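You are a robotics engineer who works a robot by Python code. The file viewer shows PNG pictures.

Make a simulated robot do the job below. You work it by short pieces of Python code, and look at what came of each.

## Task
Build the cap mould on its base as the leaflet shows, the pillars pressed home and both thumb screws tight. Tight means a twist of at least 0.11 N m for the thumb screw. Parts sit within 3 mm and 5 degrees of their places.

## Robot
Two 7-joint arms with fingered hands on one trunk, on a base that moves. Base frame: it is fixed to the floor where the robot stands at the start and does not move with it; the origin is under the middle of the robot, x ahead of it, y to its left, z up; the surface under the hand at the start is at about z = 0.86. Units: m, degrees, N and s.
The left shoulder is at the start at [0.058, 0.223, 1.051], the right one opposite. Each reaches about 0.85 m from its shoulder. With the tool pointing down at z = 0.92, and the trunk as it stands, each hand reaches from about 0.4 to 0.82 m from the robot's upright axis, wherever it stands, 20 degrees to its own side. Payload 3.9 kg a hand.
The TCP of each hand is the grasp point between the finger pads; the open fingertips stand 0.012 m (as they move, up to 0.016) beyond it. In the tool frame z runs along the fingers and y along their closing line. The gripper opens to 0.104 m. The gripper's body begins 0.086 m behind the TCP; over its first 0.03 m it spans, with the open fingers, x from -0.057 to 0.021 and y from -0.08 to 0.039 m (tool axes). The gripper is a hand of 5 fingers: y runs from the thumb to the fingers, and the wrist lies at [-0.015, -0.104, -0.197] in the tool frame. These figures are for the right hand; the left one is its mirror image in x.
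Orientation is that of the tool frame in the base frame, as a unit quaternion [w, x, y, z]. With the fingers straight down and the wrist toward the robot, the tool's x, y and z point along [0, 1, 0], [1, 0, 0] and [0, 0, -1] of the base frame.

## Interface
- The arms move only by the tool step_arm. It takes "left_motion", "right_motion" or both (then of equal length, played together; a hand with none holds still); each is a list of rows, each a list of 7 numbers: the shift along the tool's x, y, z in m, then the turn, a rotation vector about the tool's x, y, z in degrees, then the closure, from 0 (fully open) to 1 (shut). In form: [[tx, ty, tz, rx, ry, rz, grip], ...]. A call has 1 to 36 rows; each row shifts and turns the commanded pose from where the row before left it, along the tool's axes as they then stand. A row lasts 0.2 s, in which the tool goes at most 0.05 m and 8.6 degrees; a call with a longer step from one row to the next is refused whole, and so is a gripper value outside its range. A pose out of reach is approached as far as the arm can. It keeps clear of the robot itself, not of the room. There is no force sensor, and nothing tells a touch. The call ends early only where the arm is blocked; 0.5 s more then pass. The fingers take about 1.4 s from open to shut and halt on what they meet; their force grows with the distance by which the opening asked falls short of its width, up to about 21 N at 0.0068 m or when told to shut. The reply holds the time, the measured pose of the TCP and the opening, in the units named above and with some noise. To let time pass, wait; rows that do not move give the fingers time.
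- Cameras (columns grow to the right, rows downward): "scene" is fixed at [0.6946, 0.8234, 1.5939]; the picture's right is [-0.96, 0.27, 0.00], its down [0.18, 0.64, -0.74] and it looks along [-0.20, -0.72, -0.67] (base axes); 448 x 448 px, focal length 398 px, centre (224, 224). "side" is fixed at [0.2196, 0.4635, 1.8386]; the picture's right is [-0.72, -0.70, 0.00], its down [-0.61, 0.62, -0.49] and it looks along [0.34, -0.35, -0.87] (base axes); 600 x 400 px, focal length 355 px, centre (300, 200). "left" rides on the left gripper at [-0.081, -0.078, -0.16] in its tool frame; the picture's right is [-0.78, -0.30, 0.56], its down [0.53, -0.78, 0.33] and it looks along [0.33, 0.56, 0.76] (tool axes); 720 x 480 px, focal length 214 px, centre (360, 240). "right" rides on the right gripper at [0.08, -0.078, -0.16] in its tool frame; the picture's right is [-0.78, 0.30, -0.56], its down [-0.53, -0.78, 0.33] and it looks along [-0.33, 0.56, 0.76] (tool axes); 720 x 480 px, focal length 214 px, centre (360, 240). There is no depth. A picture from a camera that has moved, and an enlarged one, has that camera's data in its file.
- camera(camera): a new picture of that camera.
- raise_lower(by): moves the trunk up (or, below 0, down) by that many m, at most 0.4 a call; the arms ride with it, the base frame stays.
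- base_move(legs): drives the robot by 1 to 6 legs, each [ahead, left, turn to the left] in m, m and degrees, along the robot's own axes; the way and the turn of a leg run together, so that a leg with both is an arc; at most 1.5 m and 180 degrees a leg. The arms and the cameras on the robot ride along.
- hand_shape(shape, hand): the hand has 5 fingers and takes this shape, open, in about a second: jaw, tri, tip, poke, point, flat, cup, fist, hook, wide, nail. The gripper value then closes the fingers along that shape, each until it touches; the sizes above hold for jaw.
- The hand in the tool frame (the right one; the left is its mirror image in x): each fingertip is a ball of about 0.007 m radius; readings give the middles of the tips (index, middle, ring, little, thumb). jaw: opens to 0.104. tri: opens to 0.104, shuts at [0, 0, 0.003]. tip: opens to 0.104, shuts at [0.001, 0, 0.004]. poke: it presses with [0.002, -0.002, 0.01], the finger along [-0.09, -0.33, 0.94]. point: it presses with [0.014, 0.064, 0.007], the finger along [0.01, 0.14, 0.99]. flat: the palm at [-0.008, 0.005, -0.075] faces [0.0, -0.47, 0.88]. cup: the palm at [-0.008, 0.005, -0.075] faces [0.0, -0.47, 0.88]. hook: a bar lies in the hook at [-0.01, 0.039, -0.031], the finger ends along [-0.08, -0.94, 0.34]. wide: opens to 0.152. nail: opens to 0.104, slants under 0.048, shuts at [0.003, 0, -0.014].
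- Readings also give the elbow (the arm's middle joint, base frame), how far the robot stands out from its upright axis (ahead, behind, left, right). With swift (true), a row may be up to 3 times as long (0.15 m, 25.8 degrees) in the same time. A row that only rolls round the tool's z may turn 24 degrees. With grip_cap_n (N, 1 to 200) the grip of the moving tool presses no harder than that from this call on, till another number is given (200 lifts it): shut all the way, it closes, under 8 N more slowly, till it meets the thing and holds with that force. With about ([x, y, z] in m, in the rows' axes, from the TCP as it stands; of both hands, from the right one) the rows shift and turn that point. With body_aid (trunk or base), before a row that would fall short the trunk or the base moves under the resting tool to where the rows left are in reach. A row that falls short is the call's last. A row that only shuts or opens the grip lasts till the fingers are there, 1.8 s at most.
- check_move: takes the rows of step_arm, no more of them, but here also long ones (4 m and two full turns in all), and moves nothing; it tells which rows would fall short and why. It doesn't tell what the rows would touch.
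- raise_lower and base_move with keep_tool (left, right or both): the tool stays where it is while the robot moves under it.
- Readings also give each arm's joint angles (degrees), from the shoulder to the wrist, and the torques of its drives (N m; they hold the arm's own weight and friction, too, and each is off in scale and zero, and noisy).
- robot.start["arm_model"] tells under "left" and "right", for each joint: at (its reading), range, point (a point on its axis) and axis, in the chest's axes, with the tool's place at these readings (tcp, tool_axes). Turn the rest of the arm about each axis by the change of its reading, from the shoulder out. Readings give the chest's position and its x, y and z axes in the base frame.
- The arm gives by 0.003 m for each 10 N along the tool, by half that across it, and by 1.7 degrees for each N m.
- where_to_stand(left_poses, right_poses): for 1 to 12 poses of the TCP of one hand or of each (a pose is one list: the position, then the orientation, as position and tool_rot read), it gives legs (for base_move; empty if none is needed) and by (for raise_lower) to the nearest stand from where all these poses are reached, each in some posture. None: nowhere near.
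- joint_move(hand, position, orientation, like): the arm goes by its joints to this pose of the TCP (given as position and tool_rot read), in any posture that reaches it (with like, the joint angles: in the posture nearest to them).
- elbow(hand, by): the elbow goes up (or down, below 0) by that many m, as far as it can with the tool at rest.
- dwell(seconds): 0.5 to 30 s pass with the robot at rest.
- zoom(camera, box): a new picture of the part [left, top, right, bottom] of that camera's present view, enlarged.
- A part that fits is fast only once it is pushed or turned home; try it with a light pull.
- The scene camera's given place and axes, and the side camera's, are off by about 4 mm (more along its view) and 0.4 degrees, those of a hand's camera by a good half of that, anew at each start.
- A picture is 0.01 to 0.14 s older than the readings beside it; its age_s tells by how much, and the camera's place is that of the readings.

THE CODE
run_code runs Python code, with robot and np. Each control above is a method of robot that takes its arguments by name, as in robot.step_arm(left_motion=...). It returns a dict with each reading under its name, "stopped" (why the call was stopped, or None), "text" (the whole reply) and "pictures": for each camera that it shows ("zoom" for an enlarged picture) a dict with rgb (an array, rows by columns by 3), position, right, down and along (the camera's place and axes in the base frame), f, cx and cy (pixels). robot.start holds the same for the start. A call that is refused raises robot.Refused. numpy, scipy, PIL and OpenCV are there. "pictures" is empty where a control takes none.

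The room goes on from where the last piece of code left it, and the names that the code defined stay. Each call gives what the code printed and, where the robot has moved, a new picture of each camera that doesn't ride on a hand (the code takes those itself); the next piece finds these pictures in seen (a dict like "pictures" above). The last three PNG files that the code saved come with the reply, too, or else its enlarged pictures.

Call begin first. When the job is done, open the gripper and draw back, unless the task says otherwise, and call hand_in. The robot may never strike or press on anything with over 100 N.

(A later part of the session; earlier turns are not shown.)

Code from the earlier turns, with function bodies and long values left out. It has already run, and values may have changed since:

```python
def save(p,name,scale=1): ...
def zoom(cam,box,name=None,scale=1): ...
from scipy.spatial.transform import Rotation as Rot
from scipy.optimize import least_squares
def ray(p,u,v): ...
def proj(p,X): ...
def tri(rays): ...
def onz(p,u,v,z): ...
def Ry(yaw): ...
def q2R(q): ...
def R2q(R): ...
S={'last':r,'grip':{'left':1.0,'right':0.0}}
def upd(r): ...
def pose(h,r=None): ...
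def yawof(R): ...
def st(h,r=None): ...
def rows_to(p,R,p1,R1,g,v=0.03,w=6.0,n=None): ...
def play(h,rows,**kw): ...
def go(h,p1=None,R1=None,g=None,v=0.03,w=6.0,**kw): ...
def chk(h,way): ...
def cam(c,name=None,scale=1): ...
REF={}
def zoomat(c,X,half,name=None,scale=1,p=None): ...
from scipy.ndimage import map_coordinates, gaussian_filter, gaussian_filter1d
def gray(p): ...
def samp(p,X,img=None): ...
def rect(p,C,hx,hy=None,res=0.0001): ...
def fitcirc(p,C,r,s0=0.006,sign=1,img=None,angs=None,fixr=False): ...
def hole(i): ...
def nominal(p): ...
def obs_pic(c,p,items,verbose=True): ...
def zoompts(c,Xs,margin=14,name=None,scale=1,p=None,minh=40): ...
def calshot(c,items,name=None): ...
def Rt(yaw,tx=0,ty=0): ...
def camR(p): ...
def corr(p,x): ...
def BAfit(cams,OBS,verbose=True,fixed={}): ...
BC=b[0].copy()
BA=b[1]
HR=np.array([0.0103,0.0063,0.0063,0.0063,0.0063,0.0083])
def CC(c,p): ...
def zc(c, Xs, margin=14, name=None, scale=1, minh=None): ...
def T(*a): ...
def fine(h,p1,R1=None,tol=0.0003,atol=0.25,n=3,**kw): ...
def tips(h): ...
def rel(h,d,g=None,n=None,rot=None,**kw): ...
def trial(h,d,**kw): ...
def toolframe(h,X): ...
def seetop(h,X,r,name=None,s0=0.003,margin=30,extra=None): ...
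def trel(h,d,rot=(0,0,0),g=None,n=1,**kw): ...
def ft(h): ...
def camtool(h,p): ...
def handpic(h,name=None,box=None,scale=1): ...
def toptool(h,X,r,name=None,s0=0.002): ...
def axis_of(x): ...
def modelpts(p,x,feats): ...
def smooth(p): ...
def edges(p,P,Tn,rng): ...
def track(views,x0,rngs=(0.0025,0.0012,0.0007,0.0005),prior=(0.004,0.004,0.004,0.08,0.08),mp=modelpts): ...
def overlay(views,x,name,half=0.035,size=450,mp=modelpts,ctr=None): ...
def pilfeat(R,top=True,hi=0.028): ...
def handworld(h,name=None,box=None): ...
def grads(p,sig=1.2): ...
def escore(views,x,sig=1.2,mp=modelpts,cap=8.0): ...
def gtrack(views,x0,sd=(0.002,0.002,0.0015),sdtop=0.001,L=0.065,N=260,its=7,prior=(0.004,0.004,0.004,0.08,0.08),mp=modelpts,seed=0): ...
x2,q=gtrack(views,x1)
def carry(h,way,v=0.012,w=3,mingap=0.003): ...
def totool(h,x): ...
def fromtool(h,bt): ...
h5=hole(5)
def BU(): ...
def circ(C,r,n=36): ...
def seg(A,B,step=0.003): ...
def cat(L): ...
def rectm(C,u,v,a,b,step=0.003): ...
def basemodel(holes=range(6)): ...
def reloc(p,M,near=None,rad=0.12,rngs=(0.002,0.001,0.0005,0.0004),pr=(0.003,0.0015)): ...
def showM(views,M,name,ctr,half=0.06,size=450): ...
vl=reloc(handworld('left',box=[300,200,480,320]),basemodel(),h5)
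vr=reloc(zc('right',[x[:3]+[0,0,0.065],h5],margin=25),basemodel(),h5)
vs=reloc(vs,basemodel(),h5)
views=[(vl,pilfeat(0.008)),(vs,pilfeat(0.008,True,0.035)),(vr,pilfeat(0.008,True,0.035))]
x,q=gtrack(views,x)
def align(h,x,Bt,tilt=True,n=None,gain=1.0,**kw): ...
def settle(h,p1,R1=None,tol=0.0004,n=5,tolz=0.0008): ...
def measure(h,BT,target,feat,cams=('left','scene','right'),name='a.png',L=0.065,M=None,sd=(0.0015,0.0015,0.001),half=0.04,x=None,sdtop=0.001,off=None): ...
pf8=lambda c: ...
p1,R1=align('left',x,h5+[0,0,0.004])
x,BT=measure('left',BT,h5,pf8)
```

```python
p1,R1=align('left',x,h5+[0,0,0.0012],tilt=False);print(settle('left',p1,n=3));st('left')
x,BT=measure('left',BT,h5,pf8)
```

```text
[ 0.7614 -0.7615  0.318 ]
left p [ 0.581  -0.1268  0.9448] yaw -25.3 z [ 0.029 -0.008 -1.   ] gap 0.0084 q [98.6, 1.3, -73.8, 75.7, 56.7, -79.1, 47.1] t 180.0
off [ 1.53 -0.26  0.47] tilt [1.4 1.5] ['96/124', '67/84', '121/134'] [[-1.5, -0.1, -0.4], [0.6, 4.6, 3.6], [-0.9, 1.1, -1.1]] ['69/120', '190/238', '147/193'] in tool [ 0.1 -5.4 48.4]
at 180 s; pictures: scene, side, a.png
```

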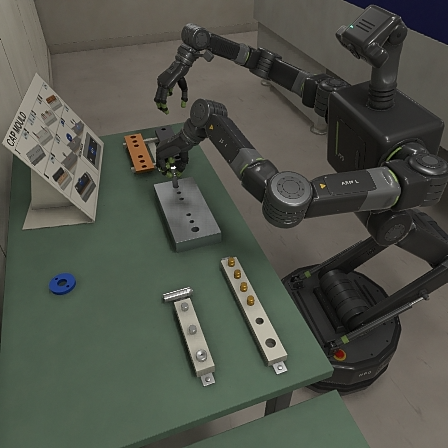

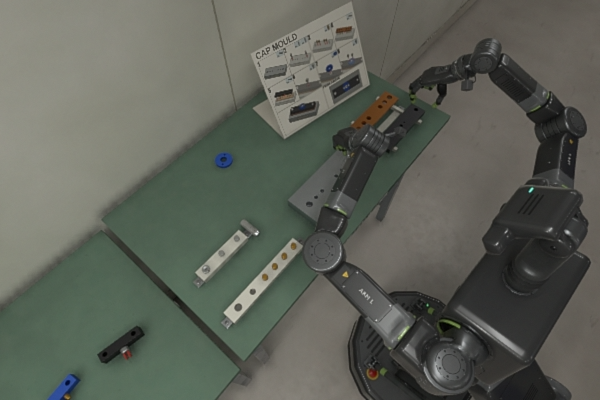

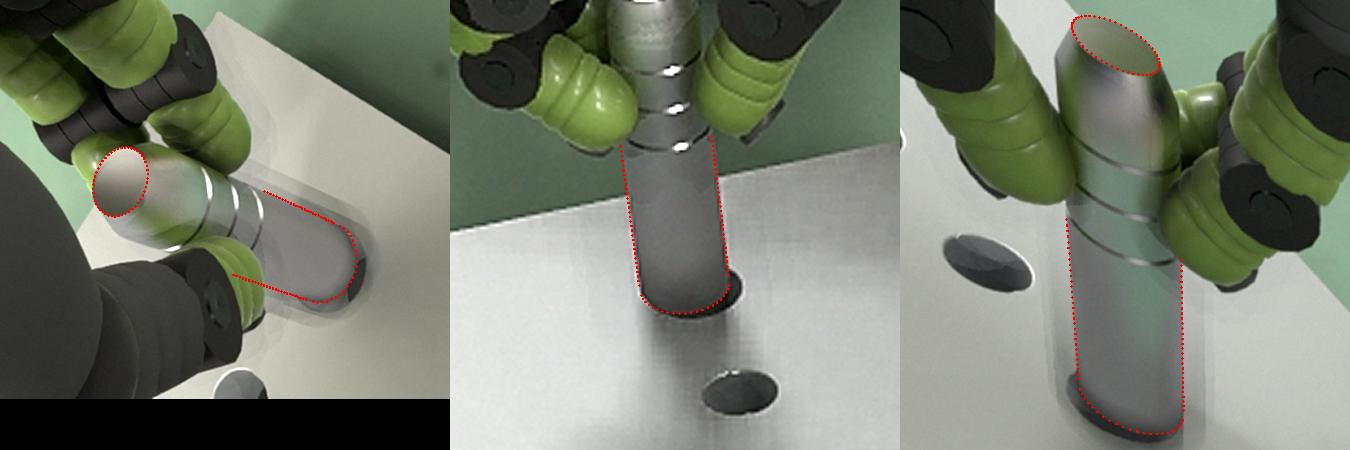

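```python
def foot(h,BT,target): return (fromtool(h,BT)[:3]-target)*1e3
def nudge(h,BT,target,zt,tol=0.5,n=6):
    for i in range(n):
        e=foot(h,BT,target);print('  foot',e.round(1))
        if np.linalg.norm(e[:2])<tol:return True
        d=np.array([-e[0],-e[1],(zt-e[2]) if abs(zt-e[2])>0.5 else 0])*0.6e-3
        rel(h,d)
    print('  foot',foot(h,BT,target).round(1));return False
nudge('left',BT,h5,1.0)
x,BT=measure('left',BT,h5,pf8)
```

```text
foot [ 1.5 -0.3  0.5]
  foot [-0.2  1.4  1.2]
  foot [0.6 0.8 1. ]
  foot [0.6 0.8 0.8]
  foot [-1.1  0.1 -0.4]
  foot [-0.7  0.2 -0. ]
  foot [ 0.9 -1.2  4. ]
off [ 2.49 -2.16  2.68] tilt [-1.1 -0.3] ['62/124', '80/84', '124/134'] [[-2.4, 0.6, -0.0], [0.6, 4.4, 3.4], [-0.9, 1.1, -1.2]] ['61/113', '197/238', '154/195'] in tool [-0.  -3.6 49.7]
at 183 s; pictures: scene, side, a.png
```

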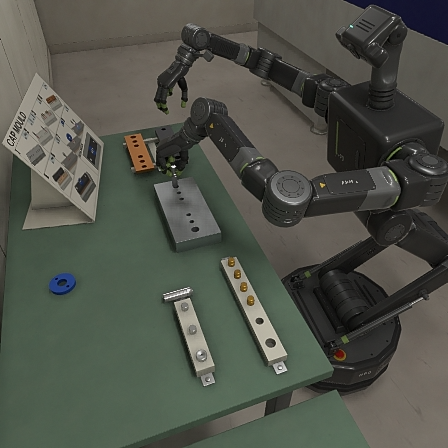

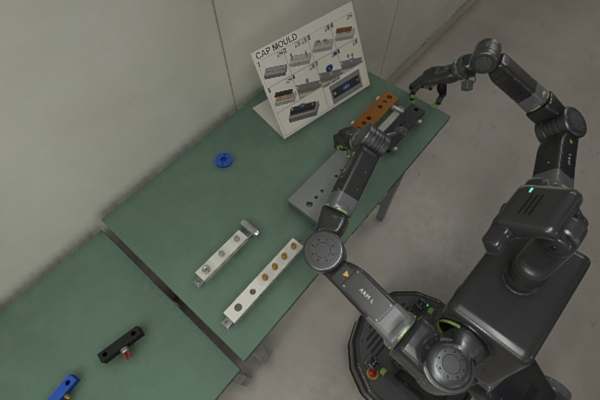

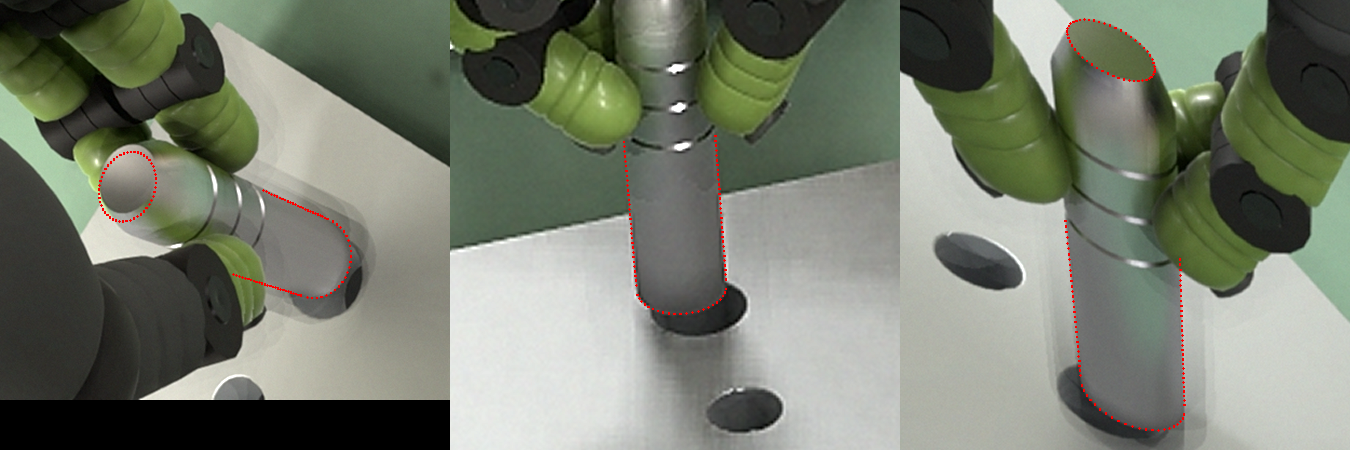

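```python
rel('left',[0,0,0.02],n=4)
def wrows(h,ds,g=None):
    p,R=pose(h);g=S['grip'][h] if g is None else g
    return [[float(v) for v in R.T@np.array(d,float)]+[0,0,0,g] for d in ds]
def test(label,ds,n=5,h='left'):
    out=[]
    for i in range(n):
        play(h,wrows(h,ds));out.append(pose(h)[0])
    out=np.array(out);print(label,'mean',((out.mean(0)-pref)*1e3).round(1),'sd',(out.std(0)*1e3).round(2),S['last']['clock']);print(((out-pref)*1e3).round(1).tolist())
pref=pose('left')[0]
test('up-down 8',[[0,0,0.008],[0,0,0],[0,0,-0.004],[0,0,-0.004]])
test('diag',[[0.005,0.005,0.006],[0,0,0],[-0.0025,-0.0025,-0.003],[-0.0025,-0.0025,-0.003]])
test('diag+hold',[[0.005,0.005,0.006],[0,0,0],[-0.0025,-0.0025,-0.003],[-0.0025,-0.0025,-0.003]]+[[0,0,0]]*8)
test('zero',[[0,0,0]]*5,n=3)
ft('left')
```

```text
up-down 8 mean [ 1.4  0.1 -0.5] sd [0.3  0.26 0.29] 190.4
[[1.9, 0.2, -0.1], [1.1, 0.1, -0.7], [1.3, 0.1, -0.7], [1.1, -0.3, -0.3], [1.5, 0.5, -0.9]]
diag mean [ 1.6  0.9 -0.7] sd [0.62 0.62 0.87] 196.2
[[1.0, 0.6, -0.4], [2.4, 1.0, -1.6], [2.4, 1.1, -1.8], [1.2, -0.1, 0.4], [1.2, 1.8, 0.0]]
diag+hold mean [2.4 1.4 0.2] sd [0.95 0.4  0.21] 208.7
[[1.3, 1.8, 0.0], [1.1, 1.9, -0.1], [3.2, 1.4, 0.2], [3.0, 0.9, 0.2], [3.2, 1.0, 0.5]]
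zero mean [3.2 1.  0.5] sd [0. 0. 0.] 212.0
[[3.2, 1.0, 0.5], [3.2, 1.0, 0.5], [3.2, 1.0, 0.5]]
gap 0.0084 [[-9.5, 10.5, 3.3], [9.4, 8.8, 3.9], [-0.1, -13.4, 2.9]] t 212.0
at 212 s; pictures: scene, side
```

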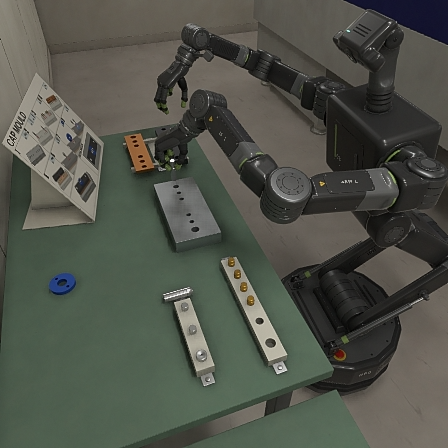

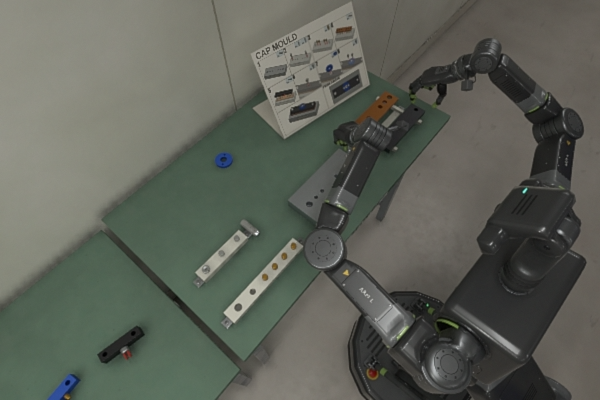

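```python
def nudge(h,BT,target,tol=0.45,n=10,gain=0.7):
    L=[]
    for i in range(n+1):
        e=foot(h,BT,target);L.append(e.round(1).tolist())
        if np.linalg.norm(e[:2])<tol or i==n:break
        rel(h,np.array([-e[0],-e[1],0])*gain*1e-3)
    print('  nudge',L);return np.linalg.norm(e[:2])<tol
x=fromtool('left',BT)
align('left',x,h5+[0,0,0.004],tilt=False)
x,BT=measure('left',BT,h5,pf8,cams=('scene','right'),name=None)
nudge('left',BT,h5)
x,BT=measure('left',BT,h5,pf8,cams=('scene','right'))
```

```text
off [-0.65 -0.87 -0.1 ] tilt [-1.6 -0.9] ['49/84', '81/134'] [[0.6, 4.6, 3.5], [-0.8, 1.2, -1.2]] ['200/238', '156/195'] in tool [-0.4 -3.  53. ]
  nudge [[-0.6, -0.9, -0.1], [-0.6, -1.0, -0.2], [-0.6, 1.7, 0.2], [0.1, -0.7, 0.1], [0.0, -0.8, 0.1], [-0.0, -0.2, -0.2]]
off [ 0.36  0.52 -1.8 ] tilt [-1.   0.6] ['59/84', '82/134'] [[0.6, 4.2, 3.3], [-0.8, 1.1, -1.2]] ['198/238', '156/193'] in tool [ 0.4 -3.  54.6]
at 216 s; pictures: scene, side, a.png
```

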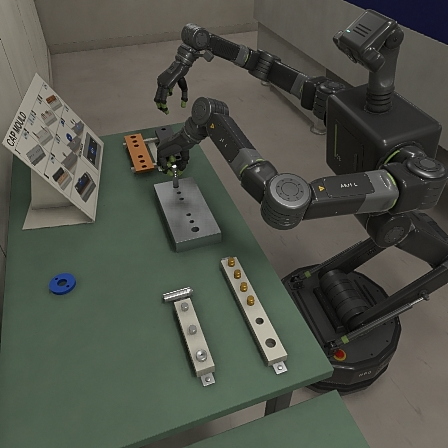

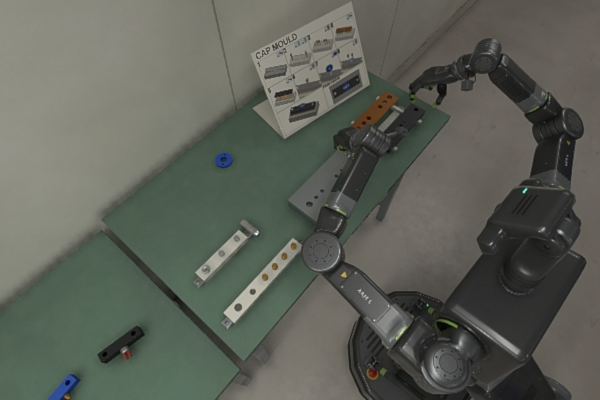

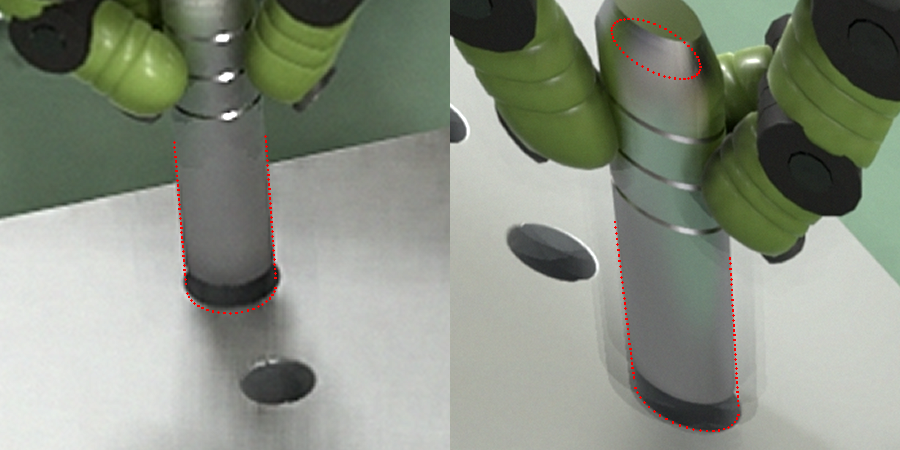

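```python
BT=(np.array([-0.0002,-0.0035,0.049]),BT[1])
pf8=lambda c:pilfeat(0.008,True,0.028 if c=='left' else 0.033)
x,BT=measure('left',BT,h5,pf8,cams=('scene','right'),sd=(0.001,0.001,0.0006),L=0.065)
```

```text
off [0.33 1.12 5.  ] tilt [-1.3 -1. ] ['89/134', '108/134'] [[0.6, 4.5, 3.5], [-0.8, 1.1, -1.2]] ['203/238', '158/195'] in tool [ 0.9 -3.1 47.8]
at 216 s; pictures: a.png
```

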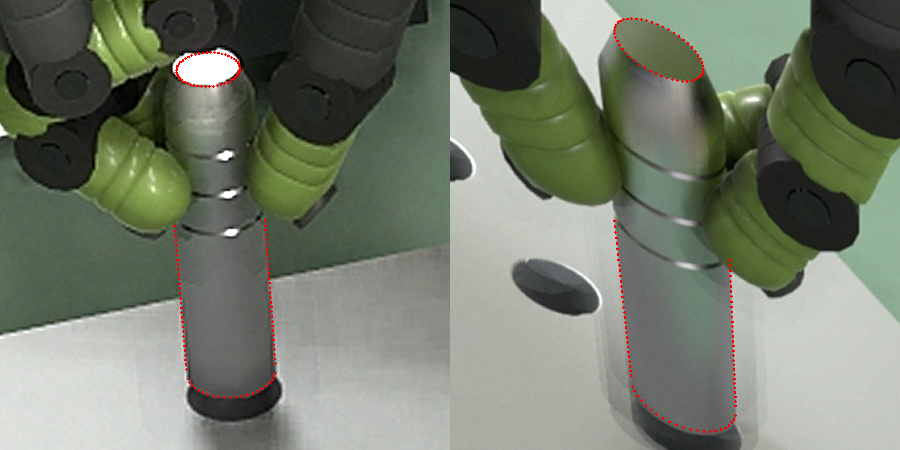

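```python
align('left',x,h5+[0,0,0.003]);nudge('left',BT,h5)
x,BT=measure('left',BT,h5,pf8,cams=('scene','right'),sd=(0.001,0.001,0.0005),name='a.png')
if nudge('left',BT,h5,tol=0.55):
    e=foot('left',BT,h5)
    rel('left',[0,0,-(e[2]+5)*1e-3],n=3);print(foot('left',BT,h5));ft('left')
    pfin=lambda R,d:(lambda c:[('sil',d+0.003,0.033,R),('arc',0.065,R-0.0025,0,353)])
    x,BT2=measure('left',BT,h5,pfin(0.008,0.005),cams=('scene','right'),sd=(0.001,0.001,0.002),name='b.png')
```

```text
nudge [[0.2, 0.2, 2.9]]
off [ 0.71 -0.28  3.  ] tilt [0.2 0.6] ['85/134', '122/134'] [[0.6, 4.7, 3.6], [-0.8, 1.1, -1.2]] ['206/238', '155/195'] in tool [ 0.7 -2.4 47.7]
  nudge [[0.7, -0.3, 3.0], [0.9, 1.3, 3.6], [0.4, 0.1, 3.9]]
[-1.7862 -0.4842 -5.3959]
gap 0.0065 [[-8.9, 11.0, 4.2], [7.9, 10.0, 4.5], [-0.1, -13.4, 2.9]] t 218.9
off [-0.    0.18 -5.55] tilt [-1.6 -1.3] ['61/100', '90/100'] [[0.6, 4.5, 3.5], [-0.9, 1.1, -1.1]] ['191/238', '154/187'] in tool [ 2.1 -1.1 47.9]
at 219 s; pictures: scene, side, a.png, b.png
```

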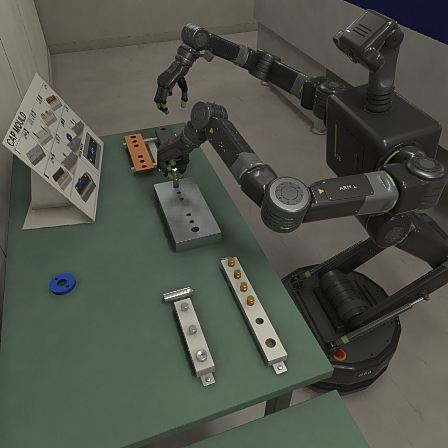

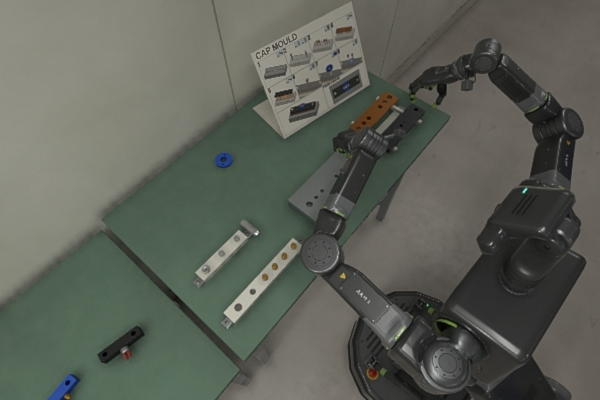

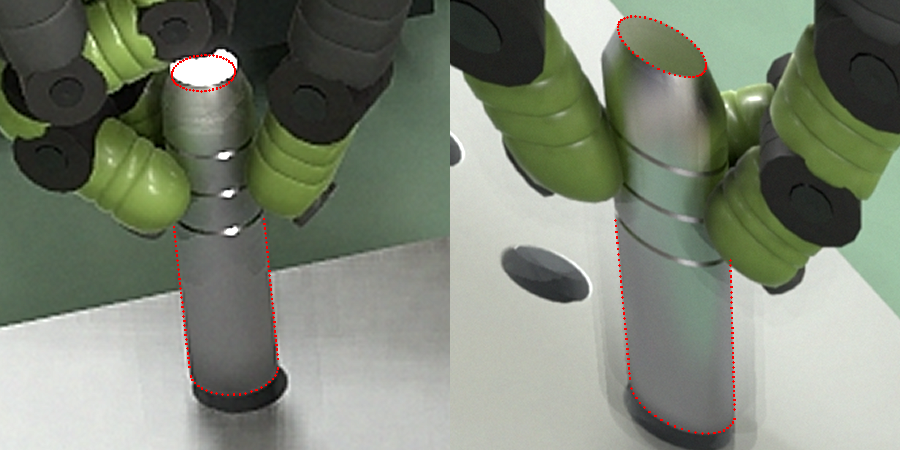

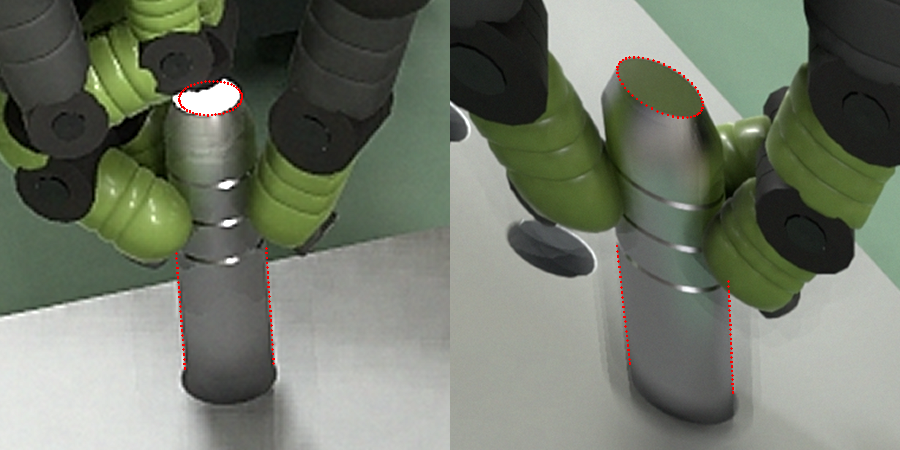

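```python
ps=CC('side',REF['side_base']);ps=reloc(ps,basemodel(),pr=(0.0003,0.0003))
for i in [0,1,2]:
    out=[]
    for d in np.arange(0.008,0.032,0.0005):
        v=ps['position']-hole(i);a0=np.arctan2(v[1],v[0])+np.pi;th=a0+np.radians(np.linspace(-25,25,11))
        P=hole(i)-[0,0,d]+HR[i]*np.stack([np.cos(th),np.sin(th),0*th],1)
        inside=np.linalg.norm(onz(ps,*proj(ps,P[5]),BC[2])-hole(i))<HR[i]-0.001
        out.append((round(samp(ps,P).mean(),1) if inside else 0,round(d*1e3,1)))
    print(i,sorted(out)[-3:])
rel('left',[0.0012,0.0008,-0.008],n=4);print(foot('left',BT,h5));ft('left');print(S['last']['left_joint torques'])
x,BT2=measure('left',BT2,h5,pfin(0.008,0.014),cams=('scene','right'),sd=(0.001,0.001,0.002),name='b.png')
```

```text
0 [(np.float64(100.2), np.float64(26.5)), (np.float64(110.0), np.float64(25.5)), (np.float64(111.4), np.float64(26.0))]
1 [(np.float64(88.4), np.float64(16.5)), (np.float64(89.7), np.float64(17.5)), (np.float64(94.0), np.float64(17.0))]
2 [(np.float64(89.2), np.float64(17.5)), (np.float64(101.0), np.float64(16.5)), (np.float64(102.6), np.float64(17.0))]
[  0.1138   0.1158 -13.0959]
gap 0.007 [[-8.9, 11.0, 4.2], [7.9, 10.0, 4.5], [-0.8, -12.9, 2.7]] t 220.1
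[18.5, -0.48, 6.92, 0.95, -0.63, 0.69, 0.0]
off [ -0.08   0.51 -13.17] tilt [ 0.9 -0.6] ['68/82', '75/82'] [[0.6, 4.4, 3.5], [-1.0, 1.0, -1.0]] ['194/238', '122/181'] in tool [ 1.  -2.8 47.8]
at 220 s; pictures: scene, side, b.png
```

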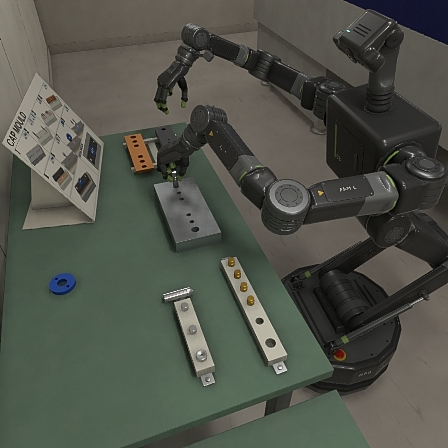

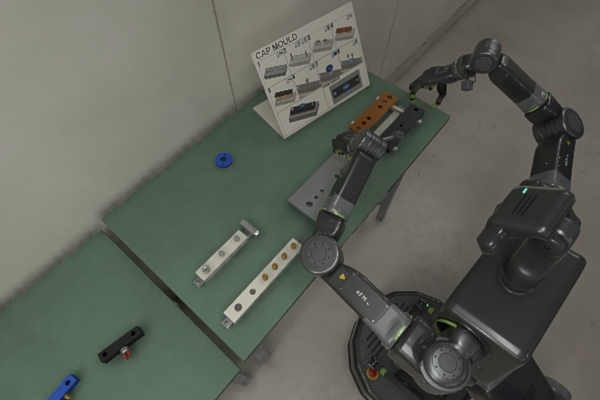

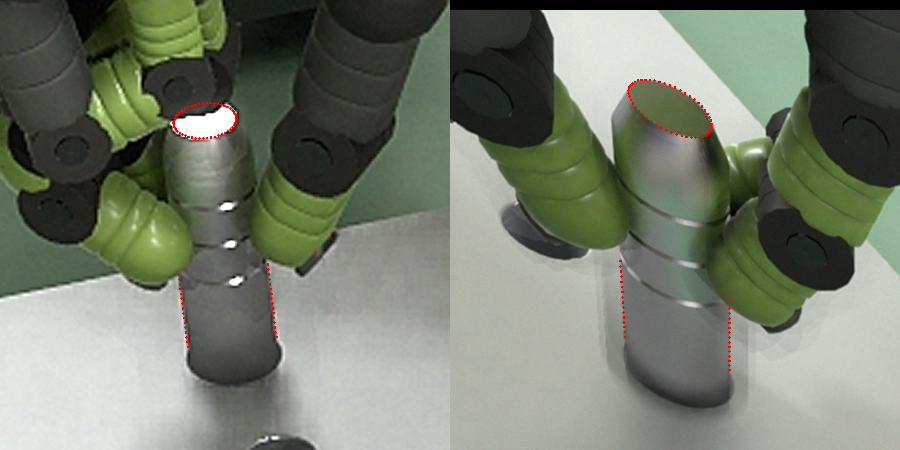

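```python
pfin=lambda R,d:(lambda c:[('sil',d+0.003,max(0.033,d+0.008),R),('arc',0.065,R-0.0025,0,353)])
for d in [0.019,0.024]:
    e=foot('left',BT2,h5)
    rel('left',[0,0,-(e[2]*1e-3+d)],n=3);print(foot('left',BT2,h5));ft('left');print(S['last']['left_joint torques'])
    x,BT3=measure('left',BT2,h5,pfin(0.008,d),cams=('scene','right'),sd=(0.0005,0.0005,0.003),name='b.png' if d<0.02 else 'c.png')
```

```text
[ -1.1754   1.607  -19.3704]
gap 0.007 [[-8.9, 11.0, 4.2], [7.9, 10.0, 4.5], [-0.8, -12.9, 2.7]] t 221.0
[18.56, 0.31, 6.9, 1.4, -0.57, 0.69, 0.01]
off [ -0.21   0.25 -19.51] tilt [ 0.1 -1. ] ['55/72', '61/72'] [[0.6, 4.2, 3.3], [-1.0, 0.9, -0.9]] ['191/238', '111/182'] in tool [ 0.1 -1.3 48. ]
[ -0.2754  -0.093  -23.4704]
gap 0.007 [[-8.9, 11.0, 4.2], [7.9, 10.0, 4.5], [-0.8, -12.9, 2.7]] t 222.0
[17.99, 0.18, 6.71, 0.93, -0.54, 0.71, -0.06]
off [ -0.35   0.22 -23.28] tilt [ 0.2 -1. ] ['46/62', '54/62'] [[0.6, 4.6, 3.6], [-1.1, 0.8, -0.7]] ['192/238', '112/185'] in tool [ 1.2 -3.  47.6]
at 222 s; pictures: scene, side, b.png, c.png
```

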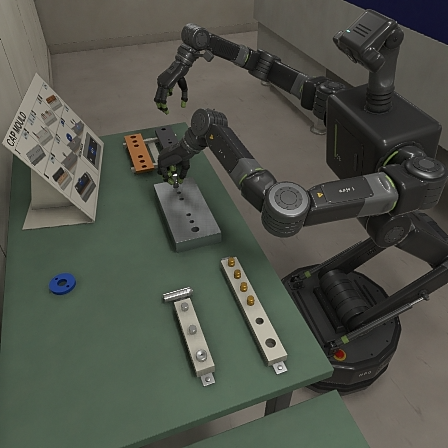

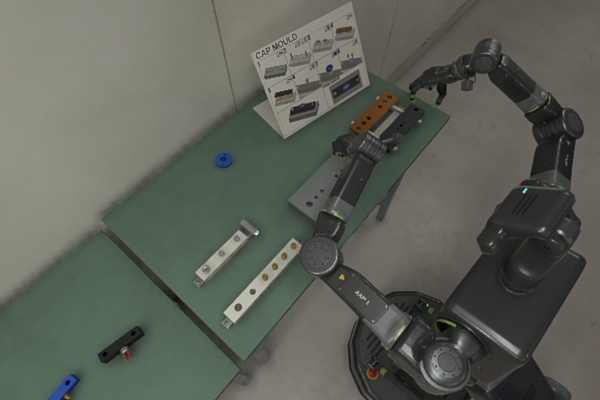

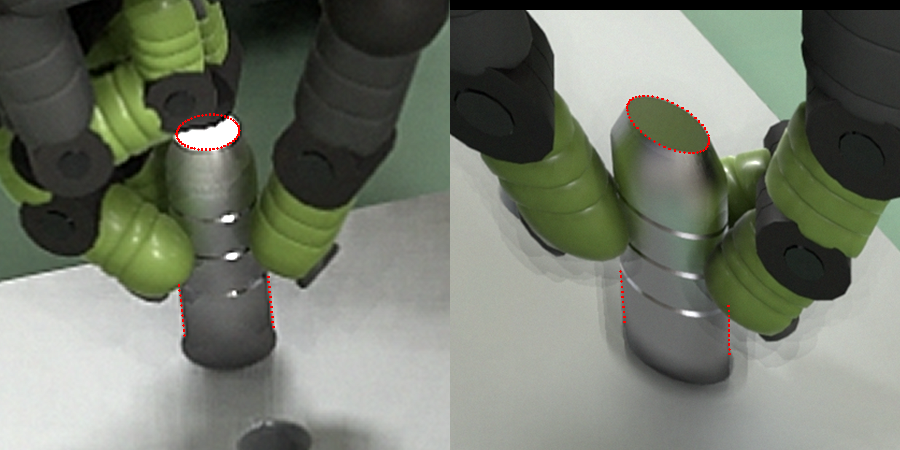

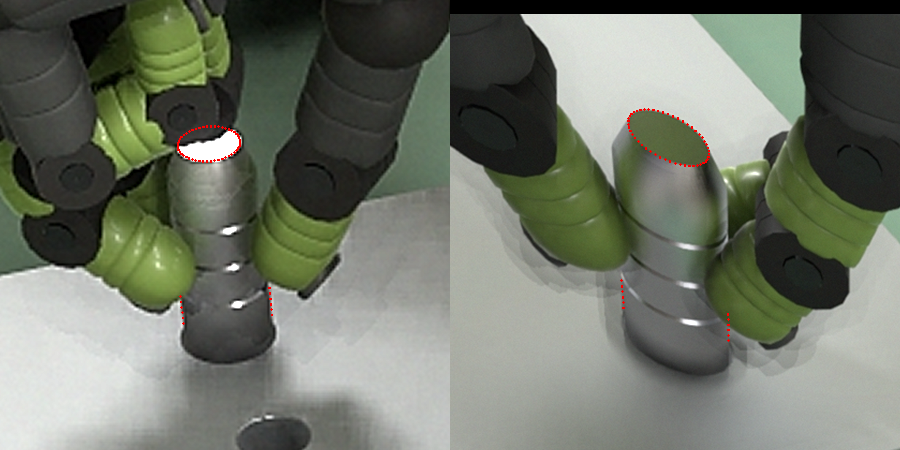

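```python
AM=robot.start['arm_model']
def fk(h,q):
    m=AM[h];pts=np.array(m['point'],float);ax=np.array(m['axis'],float);ax/=np.linalg.norm(ax,axis=1)[:,None]
    tcp=np.array(m['tcp'],float);Rt_=np.array(m['tool_axes'],float).T
    for i in range(7):
        Q=Rot.from_rotvec(ax[i]*np.radians(q[i]-m['at'][i])).as_matrix()
        pts[i+1:]=(pts[i+1:]-pts[i])@Q.T+pts[i];ax[i+1:]=ax[i+1:]@Q.T;tcp=Q@(tcp-pts[i])+pts[i];Rt_=Q@Rt_
    return tcp,Rt_,pts,ax
def jac(h,r=None):
    r=r or S['last'];tcp,Rt_,pts,ax=fk(h,r[h+'_joint angles']);Cx=np.array(r['chest axes']).T
    return Cx@np.cross(ax,tcp-pts).T,Cx@ax.T,Cx@tcp+r['chest position']
def torq(h,n=3):
    return np.mean([upd(robot.dwell(seconds=0.5))[h+'_joint torques'] for i in range(n)],0)
def force(h,t0,t=None):
    t=np.array(S['last'][h+'_joint torques']) if t is None else t
    Jv,Jw,_=jac(h);w=1/np.array([0.6,0.6,0.4,0.4,0.15,0.15,0.1])
    return np.linalg.lstsq(Jv.T*w[:,None],(t-t0)*w,rcond=None)[0]   # force the hand exerts
print(jac('left')[2],pose('left')[0])
t0=np.array([18.5,0.0,6.9,1.15,-0.58,0.69,0.0])
rel('left',[0,0,-0.003],n=2);print(foot('left',BT2,h5),force('left',t0).round(1));ft('left')
x,BT3=measure('left',BT3,h5,pfin(0.008,0.026),cams=('scene','right'),sd=(0.0005,0.0005,0.002),name='a.png')
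trel('left',[0,0,0],g=0.68);ft('left')
rel('left',[0,0,0.05],n=5)
x,_=measure('left',BT3,h5,pfin(0.008,0.026),cams=('scene','right','left'),sd=(0.0005,0.0005,0.002),name='b.png',x=x)
```

```text
[ 0.5763 -0.1259  0.9211] [ 0.5772 -0.1256  0.9202]
[  2.8911   0.7696 -24.8721] [ 0.5 -0.3 -3.1]
gap 0.0071 [[-8.9, 11.0, 4.2], [7.9, 10.0, 4.5], [-0.8, -12.9, 2.7]] t 222.6
off [ -0.28   0.18 -24.45] tilt [ 1.1 -0.7] ['43/60', '50/60'] [[0.6, 4.4, 3.4], [-1.0, 0.8, -0.7]] ['179/238', '103/187'] in tool [-0.9 -5.4 47.4]
gap 0.033 [[-9.7, 24.7, 4.4], [8.1, 23.8, 4.5], [-1.1, -24.6, 3.1]] t 224.4
off [ -0.23  -0.31 -24.57] tilt [-0.1  0.2] ['54/60', '56/60', '23/60'] [[0.6, 4.7, 3.6], [-1.0, 0.9, -0.9], [-0.2, 0.3, -1.9]] ['195/238', '163/187', '75/118'] in tool [ 0.  -4.2 95.6]
at 226 s; pictures: scene, side, a.png, b.png
```

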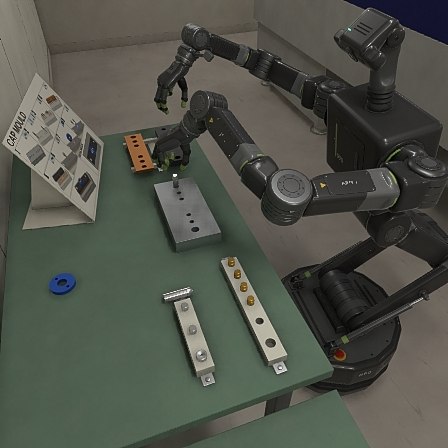

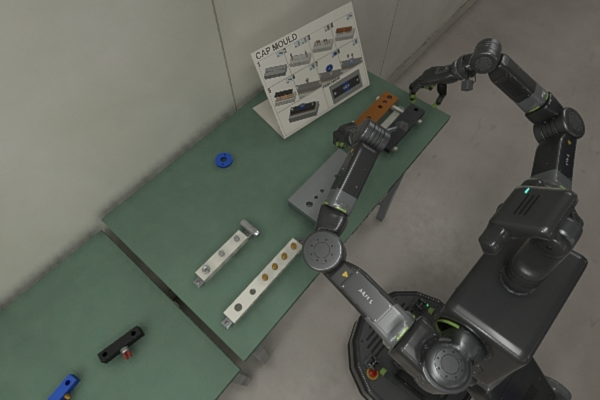

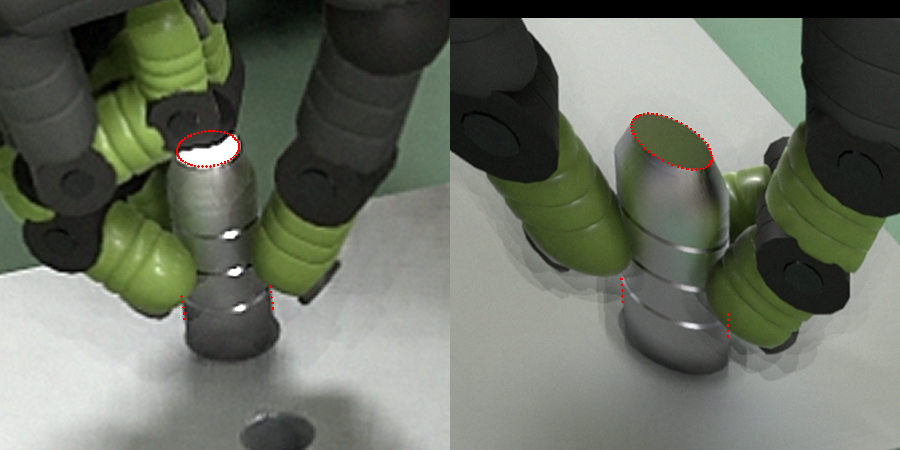

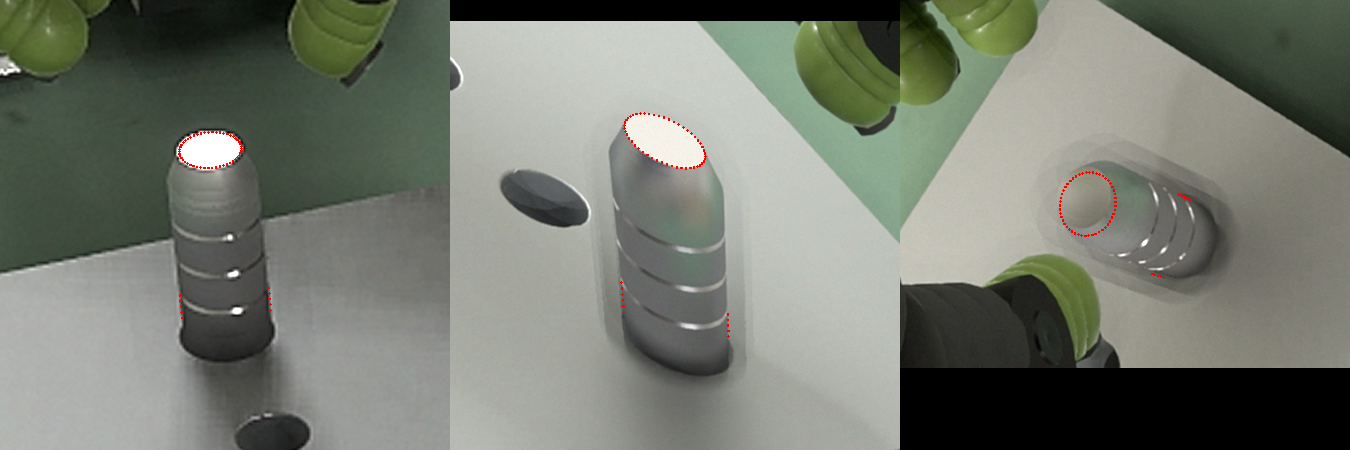

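```python
xP5=x.copy()
rel('left',[0,0,0.015],n=2)
upd(robot.hand_shape(shape='poke',hand='left'));S['grip']['left']=0.0
print(S['last']['left_fingertips'],S['last']['left_finger_gap'])
Rp=Ry(-25);ppt=np.array([-0.002,-0.002,0.01])
topP=h5+[0,0,0.0405]
go('left',topP+[0,0,0.006]-Rp@ppt+[0.001,0,0],Rp,v=0.008);st('left');print(tips('left')[0],topP,S['last']['left_fingertips'])
vs=zc('scene',[topP,h5],name='a.png',scale=1.5);vr=zc('right',[topP+[0,0,0.03],h5],margin=20,name='b.png');handworld('left','c.png')
```

```text
[[-0.0011, 0.0054, 0.0052], [0.0087, -0.0045, -0.0437], [0.0249, -0.0069, -0.0496], [0.0382, -0.008, -0.0571], [-0.0099, 0.0005, -0.0366]] 0.0
left p [ 0.5778 -0.1244  0.9524] yaw -25.2 z [-0.004  0.002 -1.   ] gap 0.0 q [99.7, 0.3, -71.2, 73.8, 58.2, -82.0, 45.1] t 229.6
[ 0.5779 -0.1267  0.949 ] [ 0.576  -0.1245  0.9363] [[-0.002, 0.0011, 0.0034], [0.0076, -0.0045, -0.0469], [0.025, -0.0068, -0.0551], [0.0372, -0.0095, -0.0605], [-0.0063, -0.0029, -0.0418]]
at 230 s; pictures: scene, side, a.png, b.png, c.png
```

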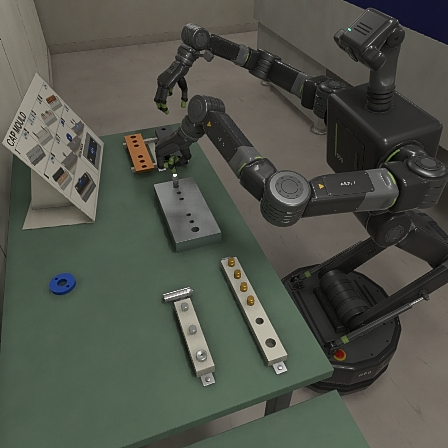

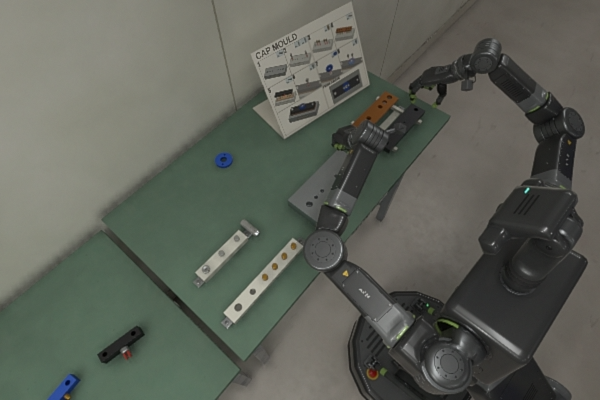

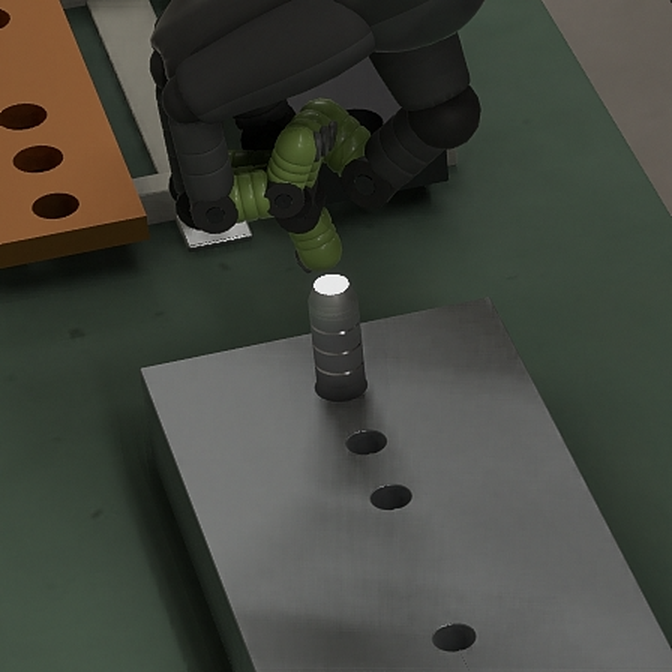

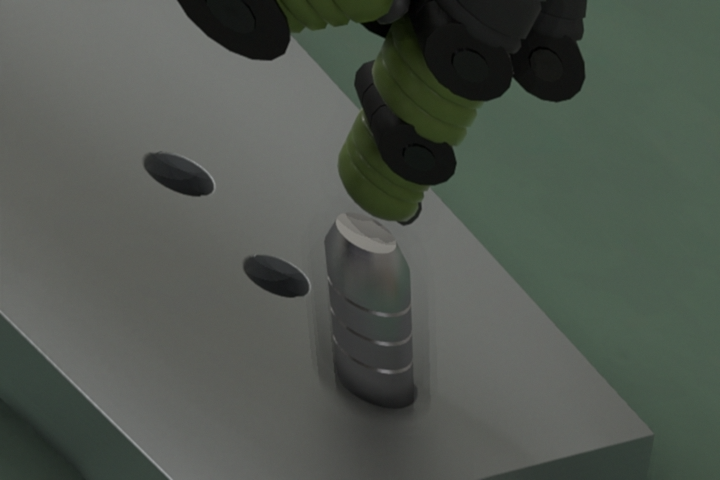

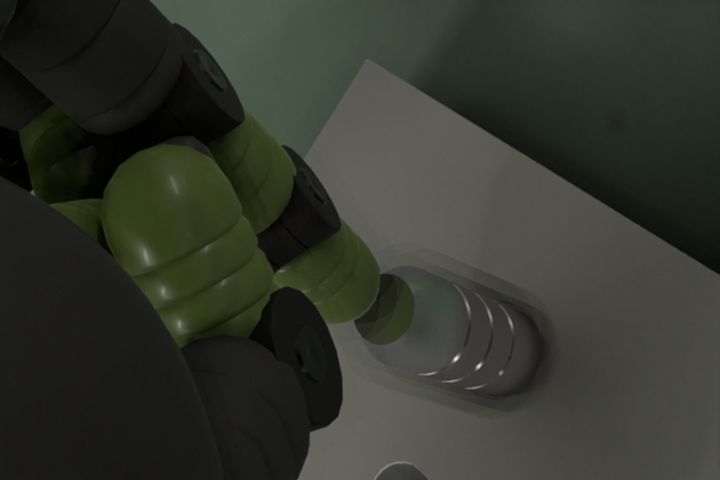

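```python
def profile(p,C,R,z0,z1,angs=np.linspace(-45,45,13)):
    v=p['position']-C;a0=np.arctan2(v[1],v[0]);th=a0+np.radians(angs);zs=np.arange(z0,z1,0.00005)
    X=np.zeros((len(zs),len(th),3));X[...,0]=C[0]+R*np.cos(th);X[...,1]=C[1]+R*np.sin(th);X[...,2]=C[2]+zs[:,None]
    return zs,samp(p,X).mean(1)
def grooves(p,C,R):
    zs,I=profile(p,C,R,0.003,0.032);D=np.abs(gaussian_filter1d(I,4)-gaussian_filter1d(I,20));out=[]
    D[:20]=0;D[-20:]=0
    for k in range(3):
        j=D.argmax();out.append(round(zs[j]*1e3,2));D[max(0,j-60):j+60]=0
    return sorted(out)
def gv(i,R,cams=('scene','right'),name=None):
    o=[]
    for c in cams:
        v=zc(c,[hole(i)+[0,0,0.05],hole(i)+[0.02,0.02,0],hole(i)-[0.02,0.02,0]],margin=10,name=name if c==cams[-1] else None)
        v=reloc(v,basemodel(),hole(i)) if c in('left','right') else reloc(v,basemodel(),hole(i),pr=(0.0003,0.0003),rngs=(0.001,0.0005))
        o.append(grooves(v,hole(i),R))
    return o
rel('left',[0,0.002,-0.003]);t0=torq('left',2);print(gv(5,0.008),pose('left')[0])
for i in range(4):
    rel('left',[0,0,-0.003],n=2);t=torq('left',1)
    F=force('left',t0,t);print(pose('left')[0],F.round(1),S['last']['left_fingertips'][0],gv(5,0.008,name='a.png'))
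    if F[2]<-25:break
```

```text
[[np.float64(10.75), np.float64(18.75), np.float64(26.85)], [np.float64(10.75), np.float64(18.8), np.float64(26.85)]] [ 0.5787 -0.1221  0.9499]
[ 0.5797 -0.121   0.9466] [-0.2  0.2 -3. ] [-0.002, 0.0011, 0.0034] [[np.float64(10.7), np.float64(18.7), np.float64(26.8)], [np.float64(10.8), np.float64(18.9), np.float64(27.0)]]
[ 0.58   -0.1211  0.9465] [-1.1 -1.  -8.3] [-0.002, 0.0006, 0.0034] [[np.float64(10.85), np.float64(18.9), np.float64(26.9)], [np.float64(10.75), np.float64(18.8), np.float64(26.75)]]
[ 0.5791 -0.1224  0.9471] [ -2.3  -1.  -13.2] [-0.0022, 0.0004, 0.0025] [[np.float64(10.85), np.float64(18.9), np.float64(26.95)], [np.float64(10.75), np.float64(18.75), np.float64(26.75)]]
[ 0.5796 -0.122   0.9472] [ -2.5  -0.3 -15.7] [-0.0022, 0.0004, 0.0025] [[np.float64(10.85), np.float64(18.9), np.float64(26.95)], [np.float64(10.75), np.float64(18.8), np.float64(26.8)]]
at 235 s; pictures: scene, side, a.png
```

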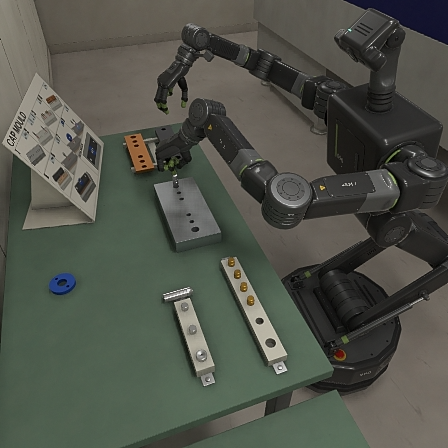

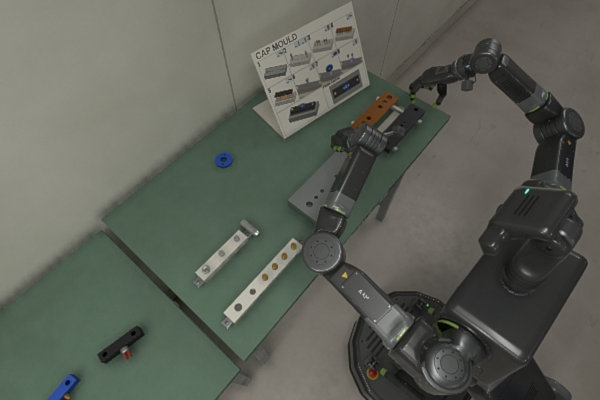

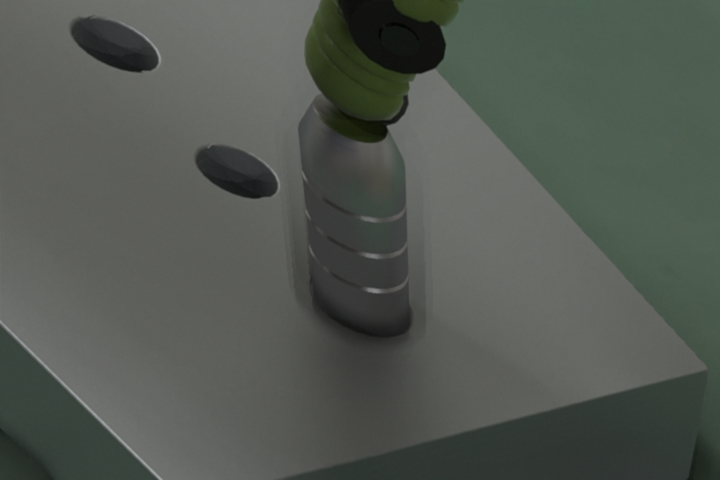

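```python
def fl(o): return [[float(a) for a in b] for b in o]
for i in range(6):
    rel('left',[0,0,-0.003],n=2);t=torq('left',1)
    F=force('left',t0,t);print(pose('left')[0],F.round(1),S['last']['left_fingertips'][0],fl(gv(5,0.008,name='a.png')))
    tp=np.array(S['last']['left_fingertips'][0])
    if F[2]<-33 or S['last']['stopped'] or np.linalg.norm(tp-[-0.002,0.001,0.0034])>0.005:break
```

```text
[ 0.5792 -0.1221  0.9474] [ -3.5  -1.  -21.3] [-0.0022, 0.0004, 0.0025] [[10.85, 18.9, 26.95], [10.75, 18.75, 26.8]]
[ 0.5803 -0.1222  0.9458] [ -3.4  -1.9 -26.3] [-0.0021, 0.0006, 0.0032] [[10.85, 18.95, 27.0], [10.75, 18.75, 26.75]]
[ 0.5797 -0.1207  0.9463] [ -3.4  -2.7 -29.8] [-0.002, -0.001, 0.0025] [[10.85, 18.95, 27.0], [10.75, 18.75, 26.7]]
[ 0.5792 -0.1206  0.9465] [ -2.   -3.7 -35.1] [-0.0022, 0.0003, 0.0033] [[10.85, 18.95, 27.0], [12.0, 20.05, 28.05]]
at 241 s; pictures: scene, side, a.png
```

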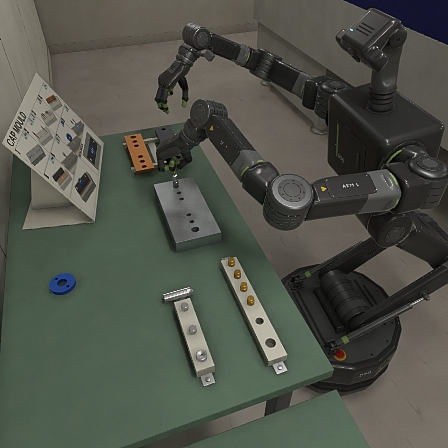

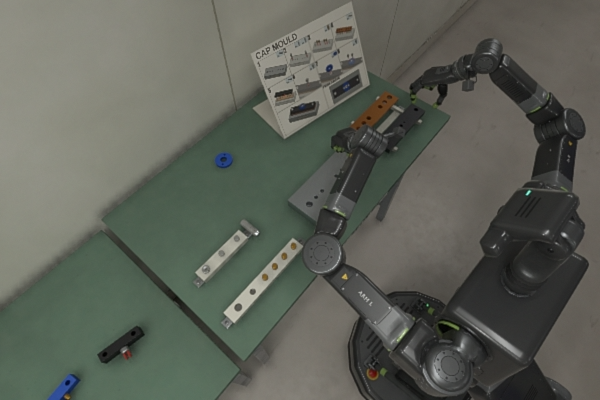

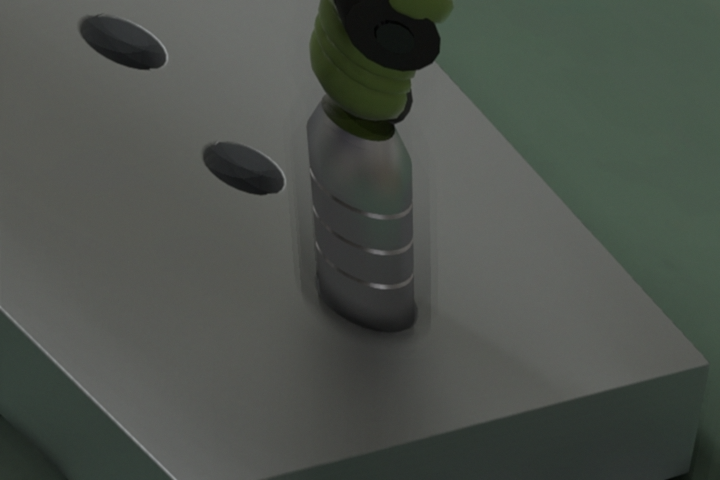

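```python
rel('left',[0,0,0.03],n=6);st('left')
go('left',[0.578,-0.1245,0.975],-25);st('left')
upd(robot.hand_shape(shape='tri',hand='left'));S['grip']['left']=0.0
trel('left',[0,0,0],g=0.65)
print(fl(gv(5,0.008)))
go('left',[0.577,-0.1245,0.95],-25,v=0.008)
c,z=seetop('left',h5+[0,0,0.0405],0.0055,'a.png')
tg=c-Ry(-25)@np.array([0,0.0012,0])+[0,0,-0.0155]
go('left',tg,-25,v=0.006);st('left')
c,z=seetop('left',c,0.0055,'a.png')
```

```text
left p [ 0.5784 -0.1234  0.9552] yaw -25.2 z [-0.003  0.001 -1.   ] gap 0.0 q [100.5, 0.6, -71.5, 74.1, 59.0, -82.0, 45.3] t 242.4
left p [ 0.5791 -0.1224  0.9759] yaw -24.7 z [ 0.006 -0.001 -1.   ] gap 0.0 q [102.3, 0.0, -70.3, 73.1, 59.6, -83.4, 45.1] t 243.3
[[10.85, 18.85, 26.9], [10.8, 18.8, 26.8]]
top [ 0.5784 -0.1263  0.9363] r 5.44 q 0.90 tool [-1.4  0.9 14.1]
left p [ 0.575  -0.1273  0.9202] yaw -25.2 z [-0.004  0.002 -1.   ] gap 0.0343 q [97.5, 0.9, -74.0, 75.9, 56.7, -79.8, 47.5] t 248.6
top [ 0.5779 -0.1245  0.9363] r 5.41 q 0.96 tool [  3.7   1.3 -16.1]
at 249 s; pictures: scene, side, a.png
```

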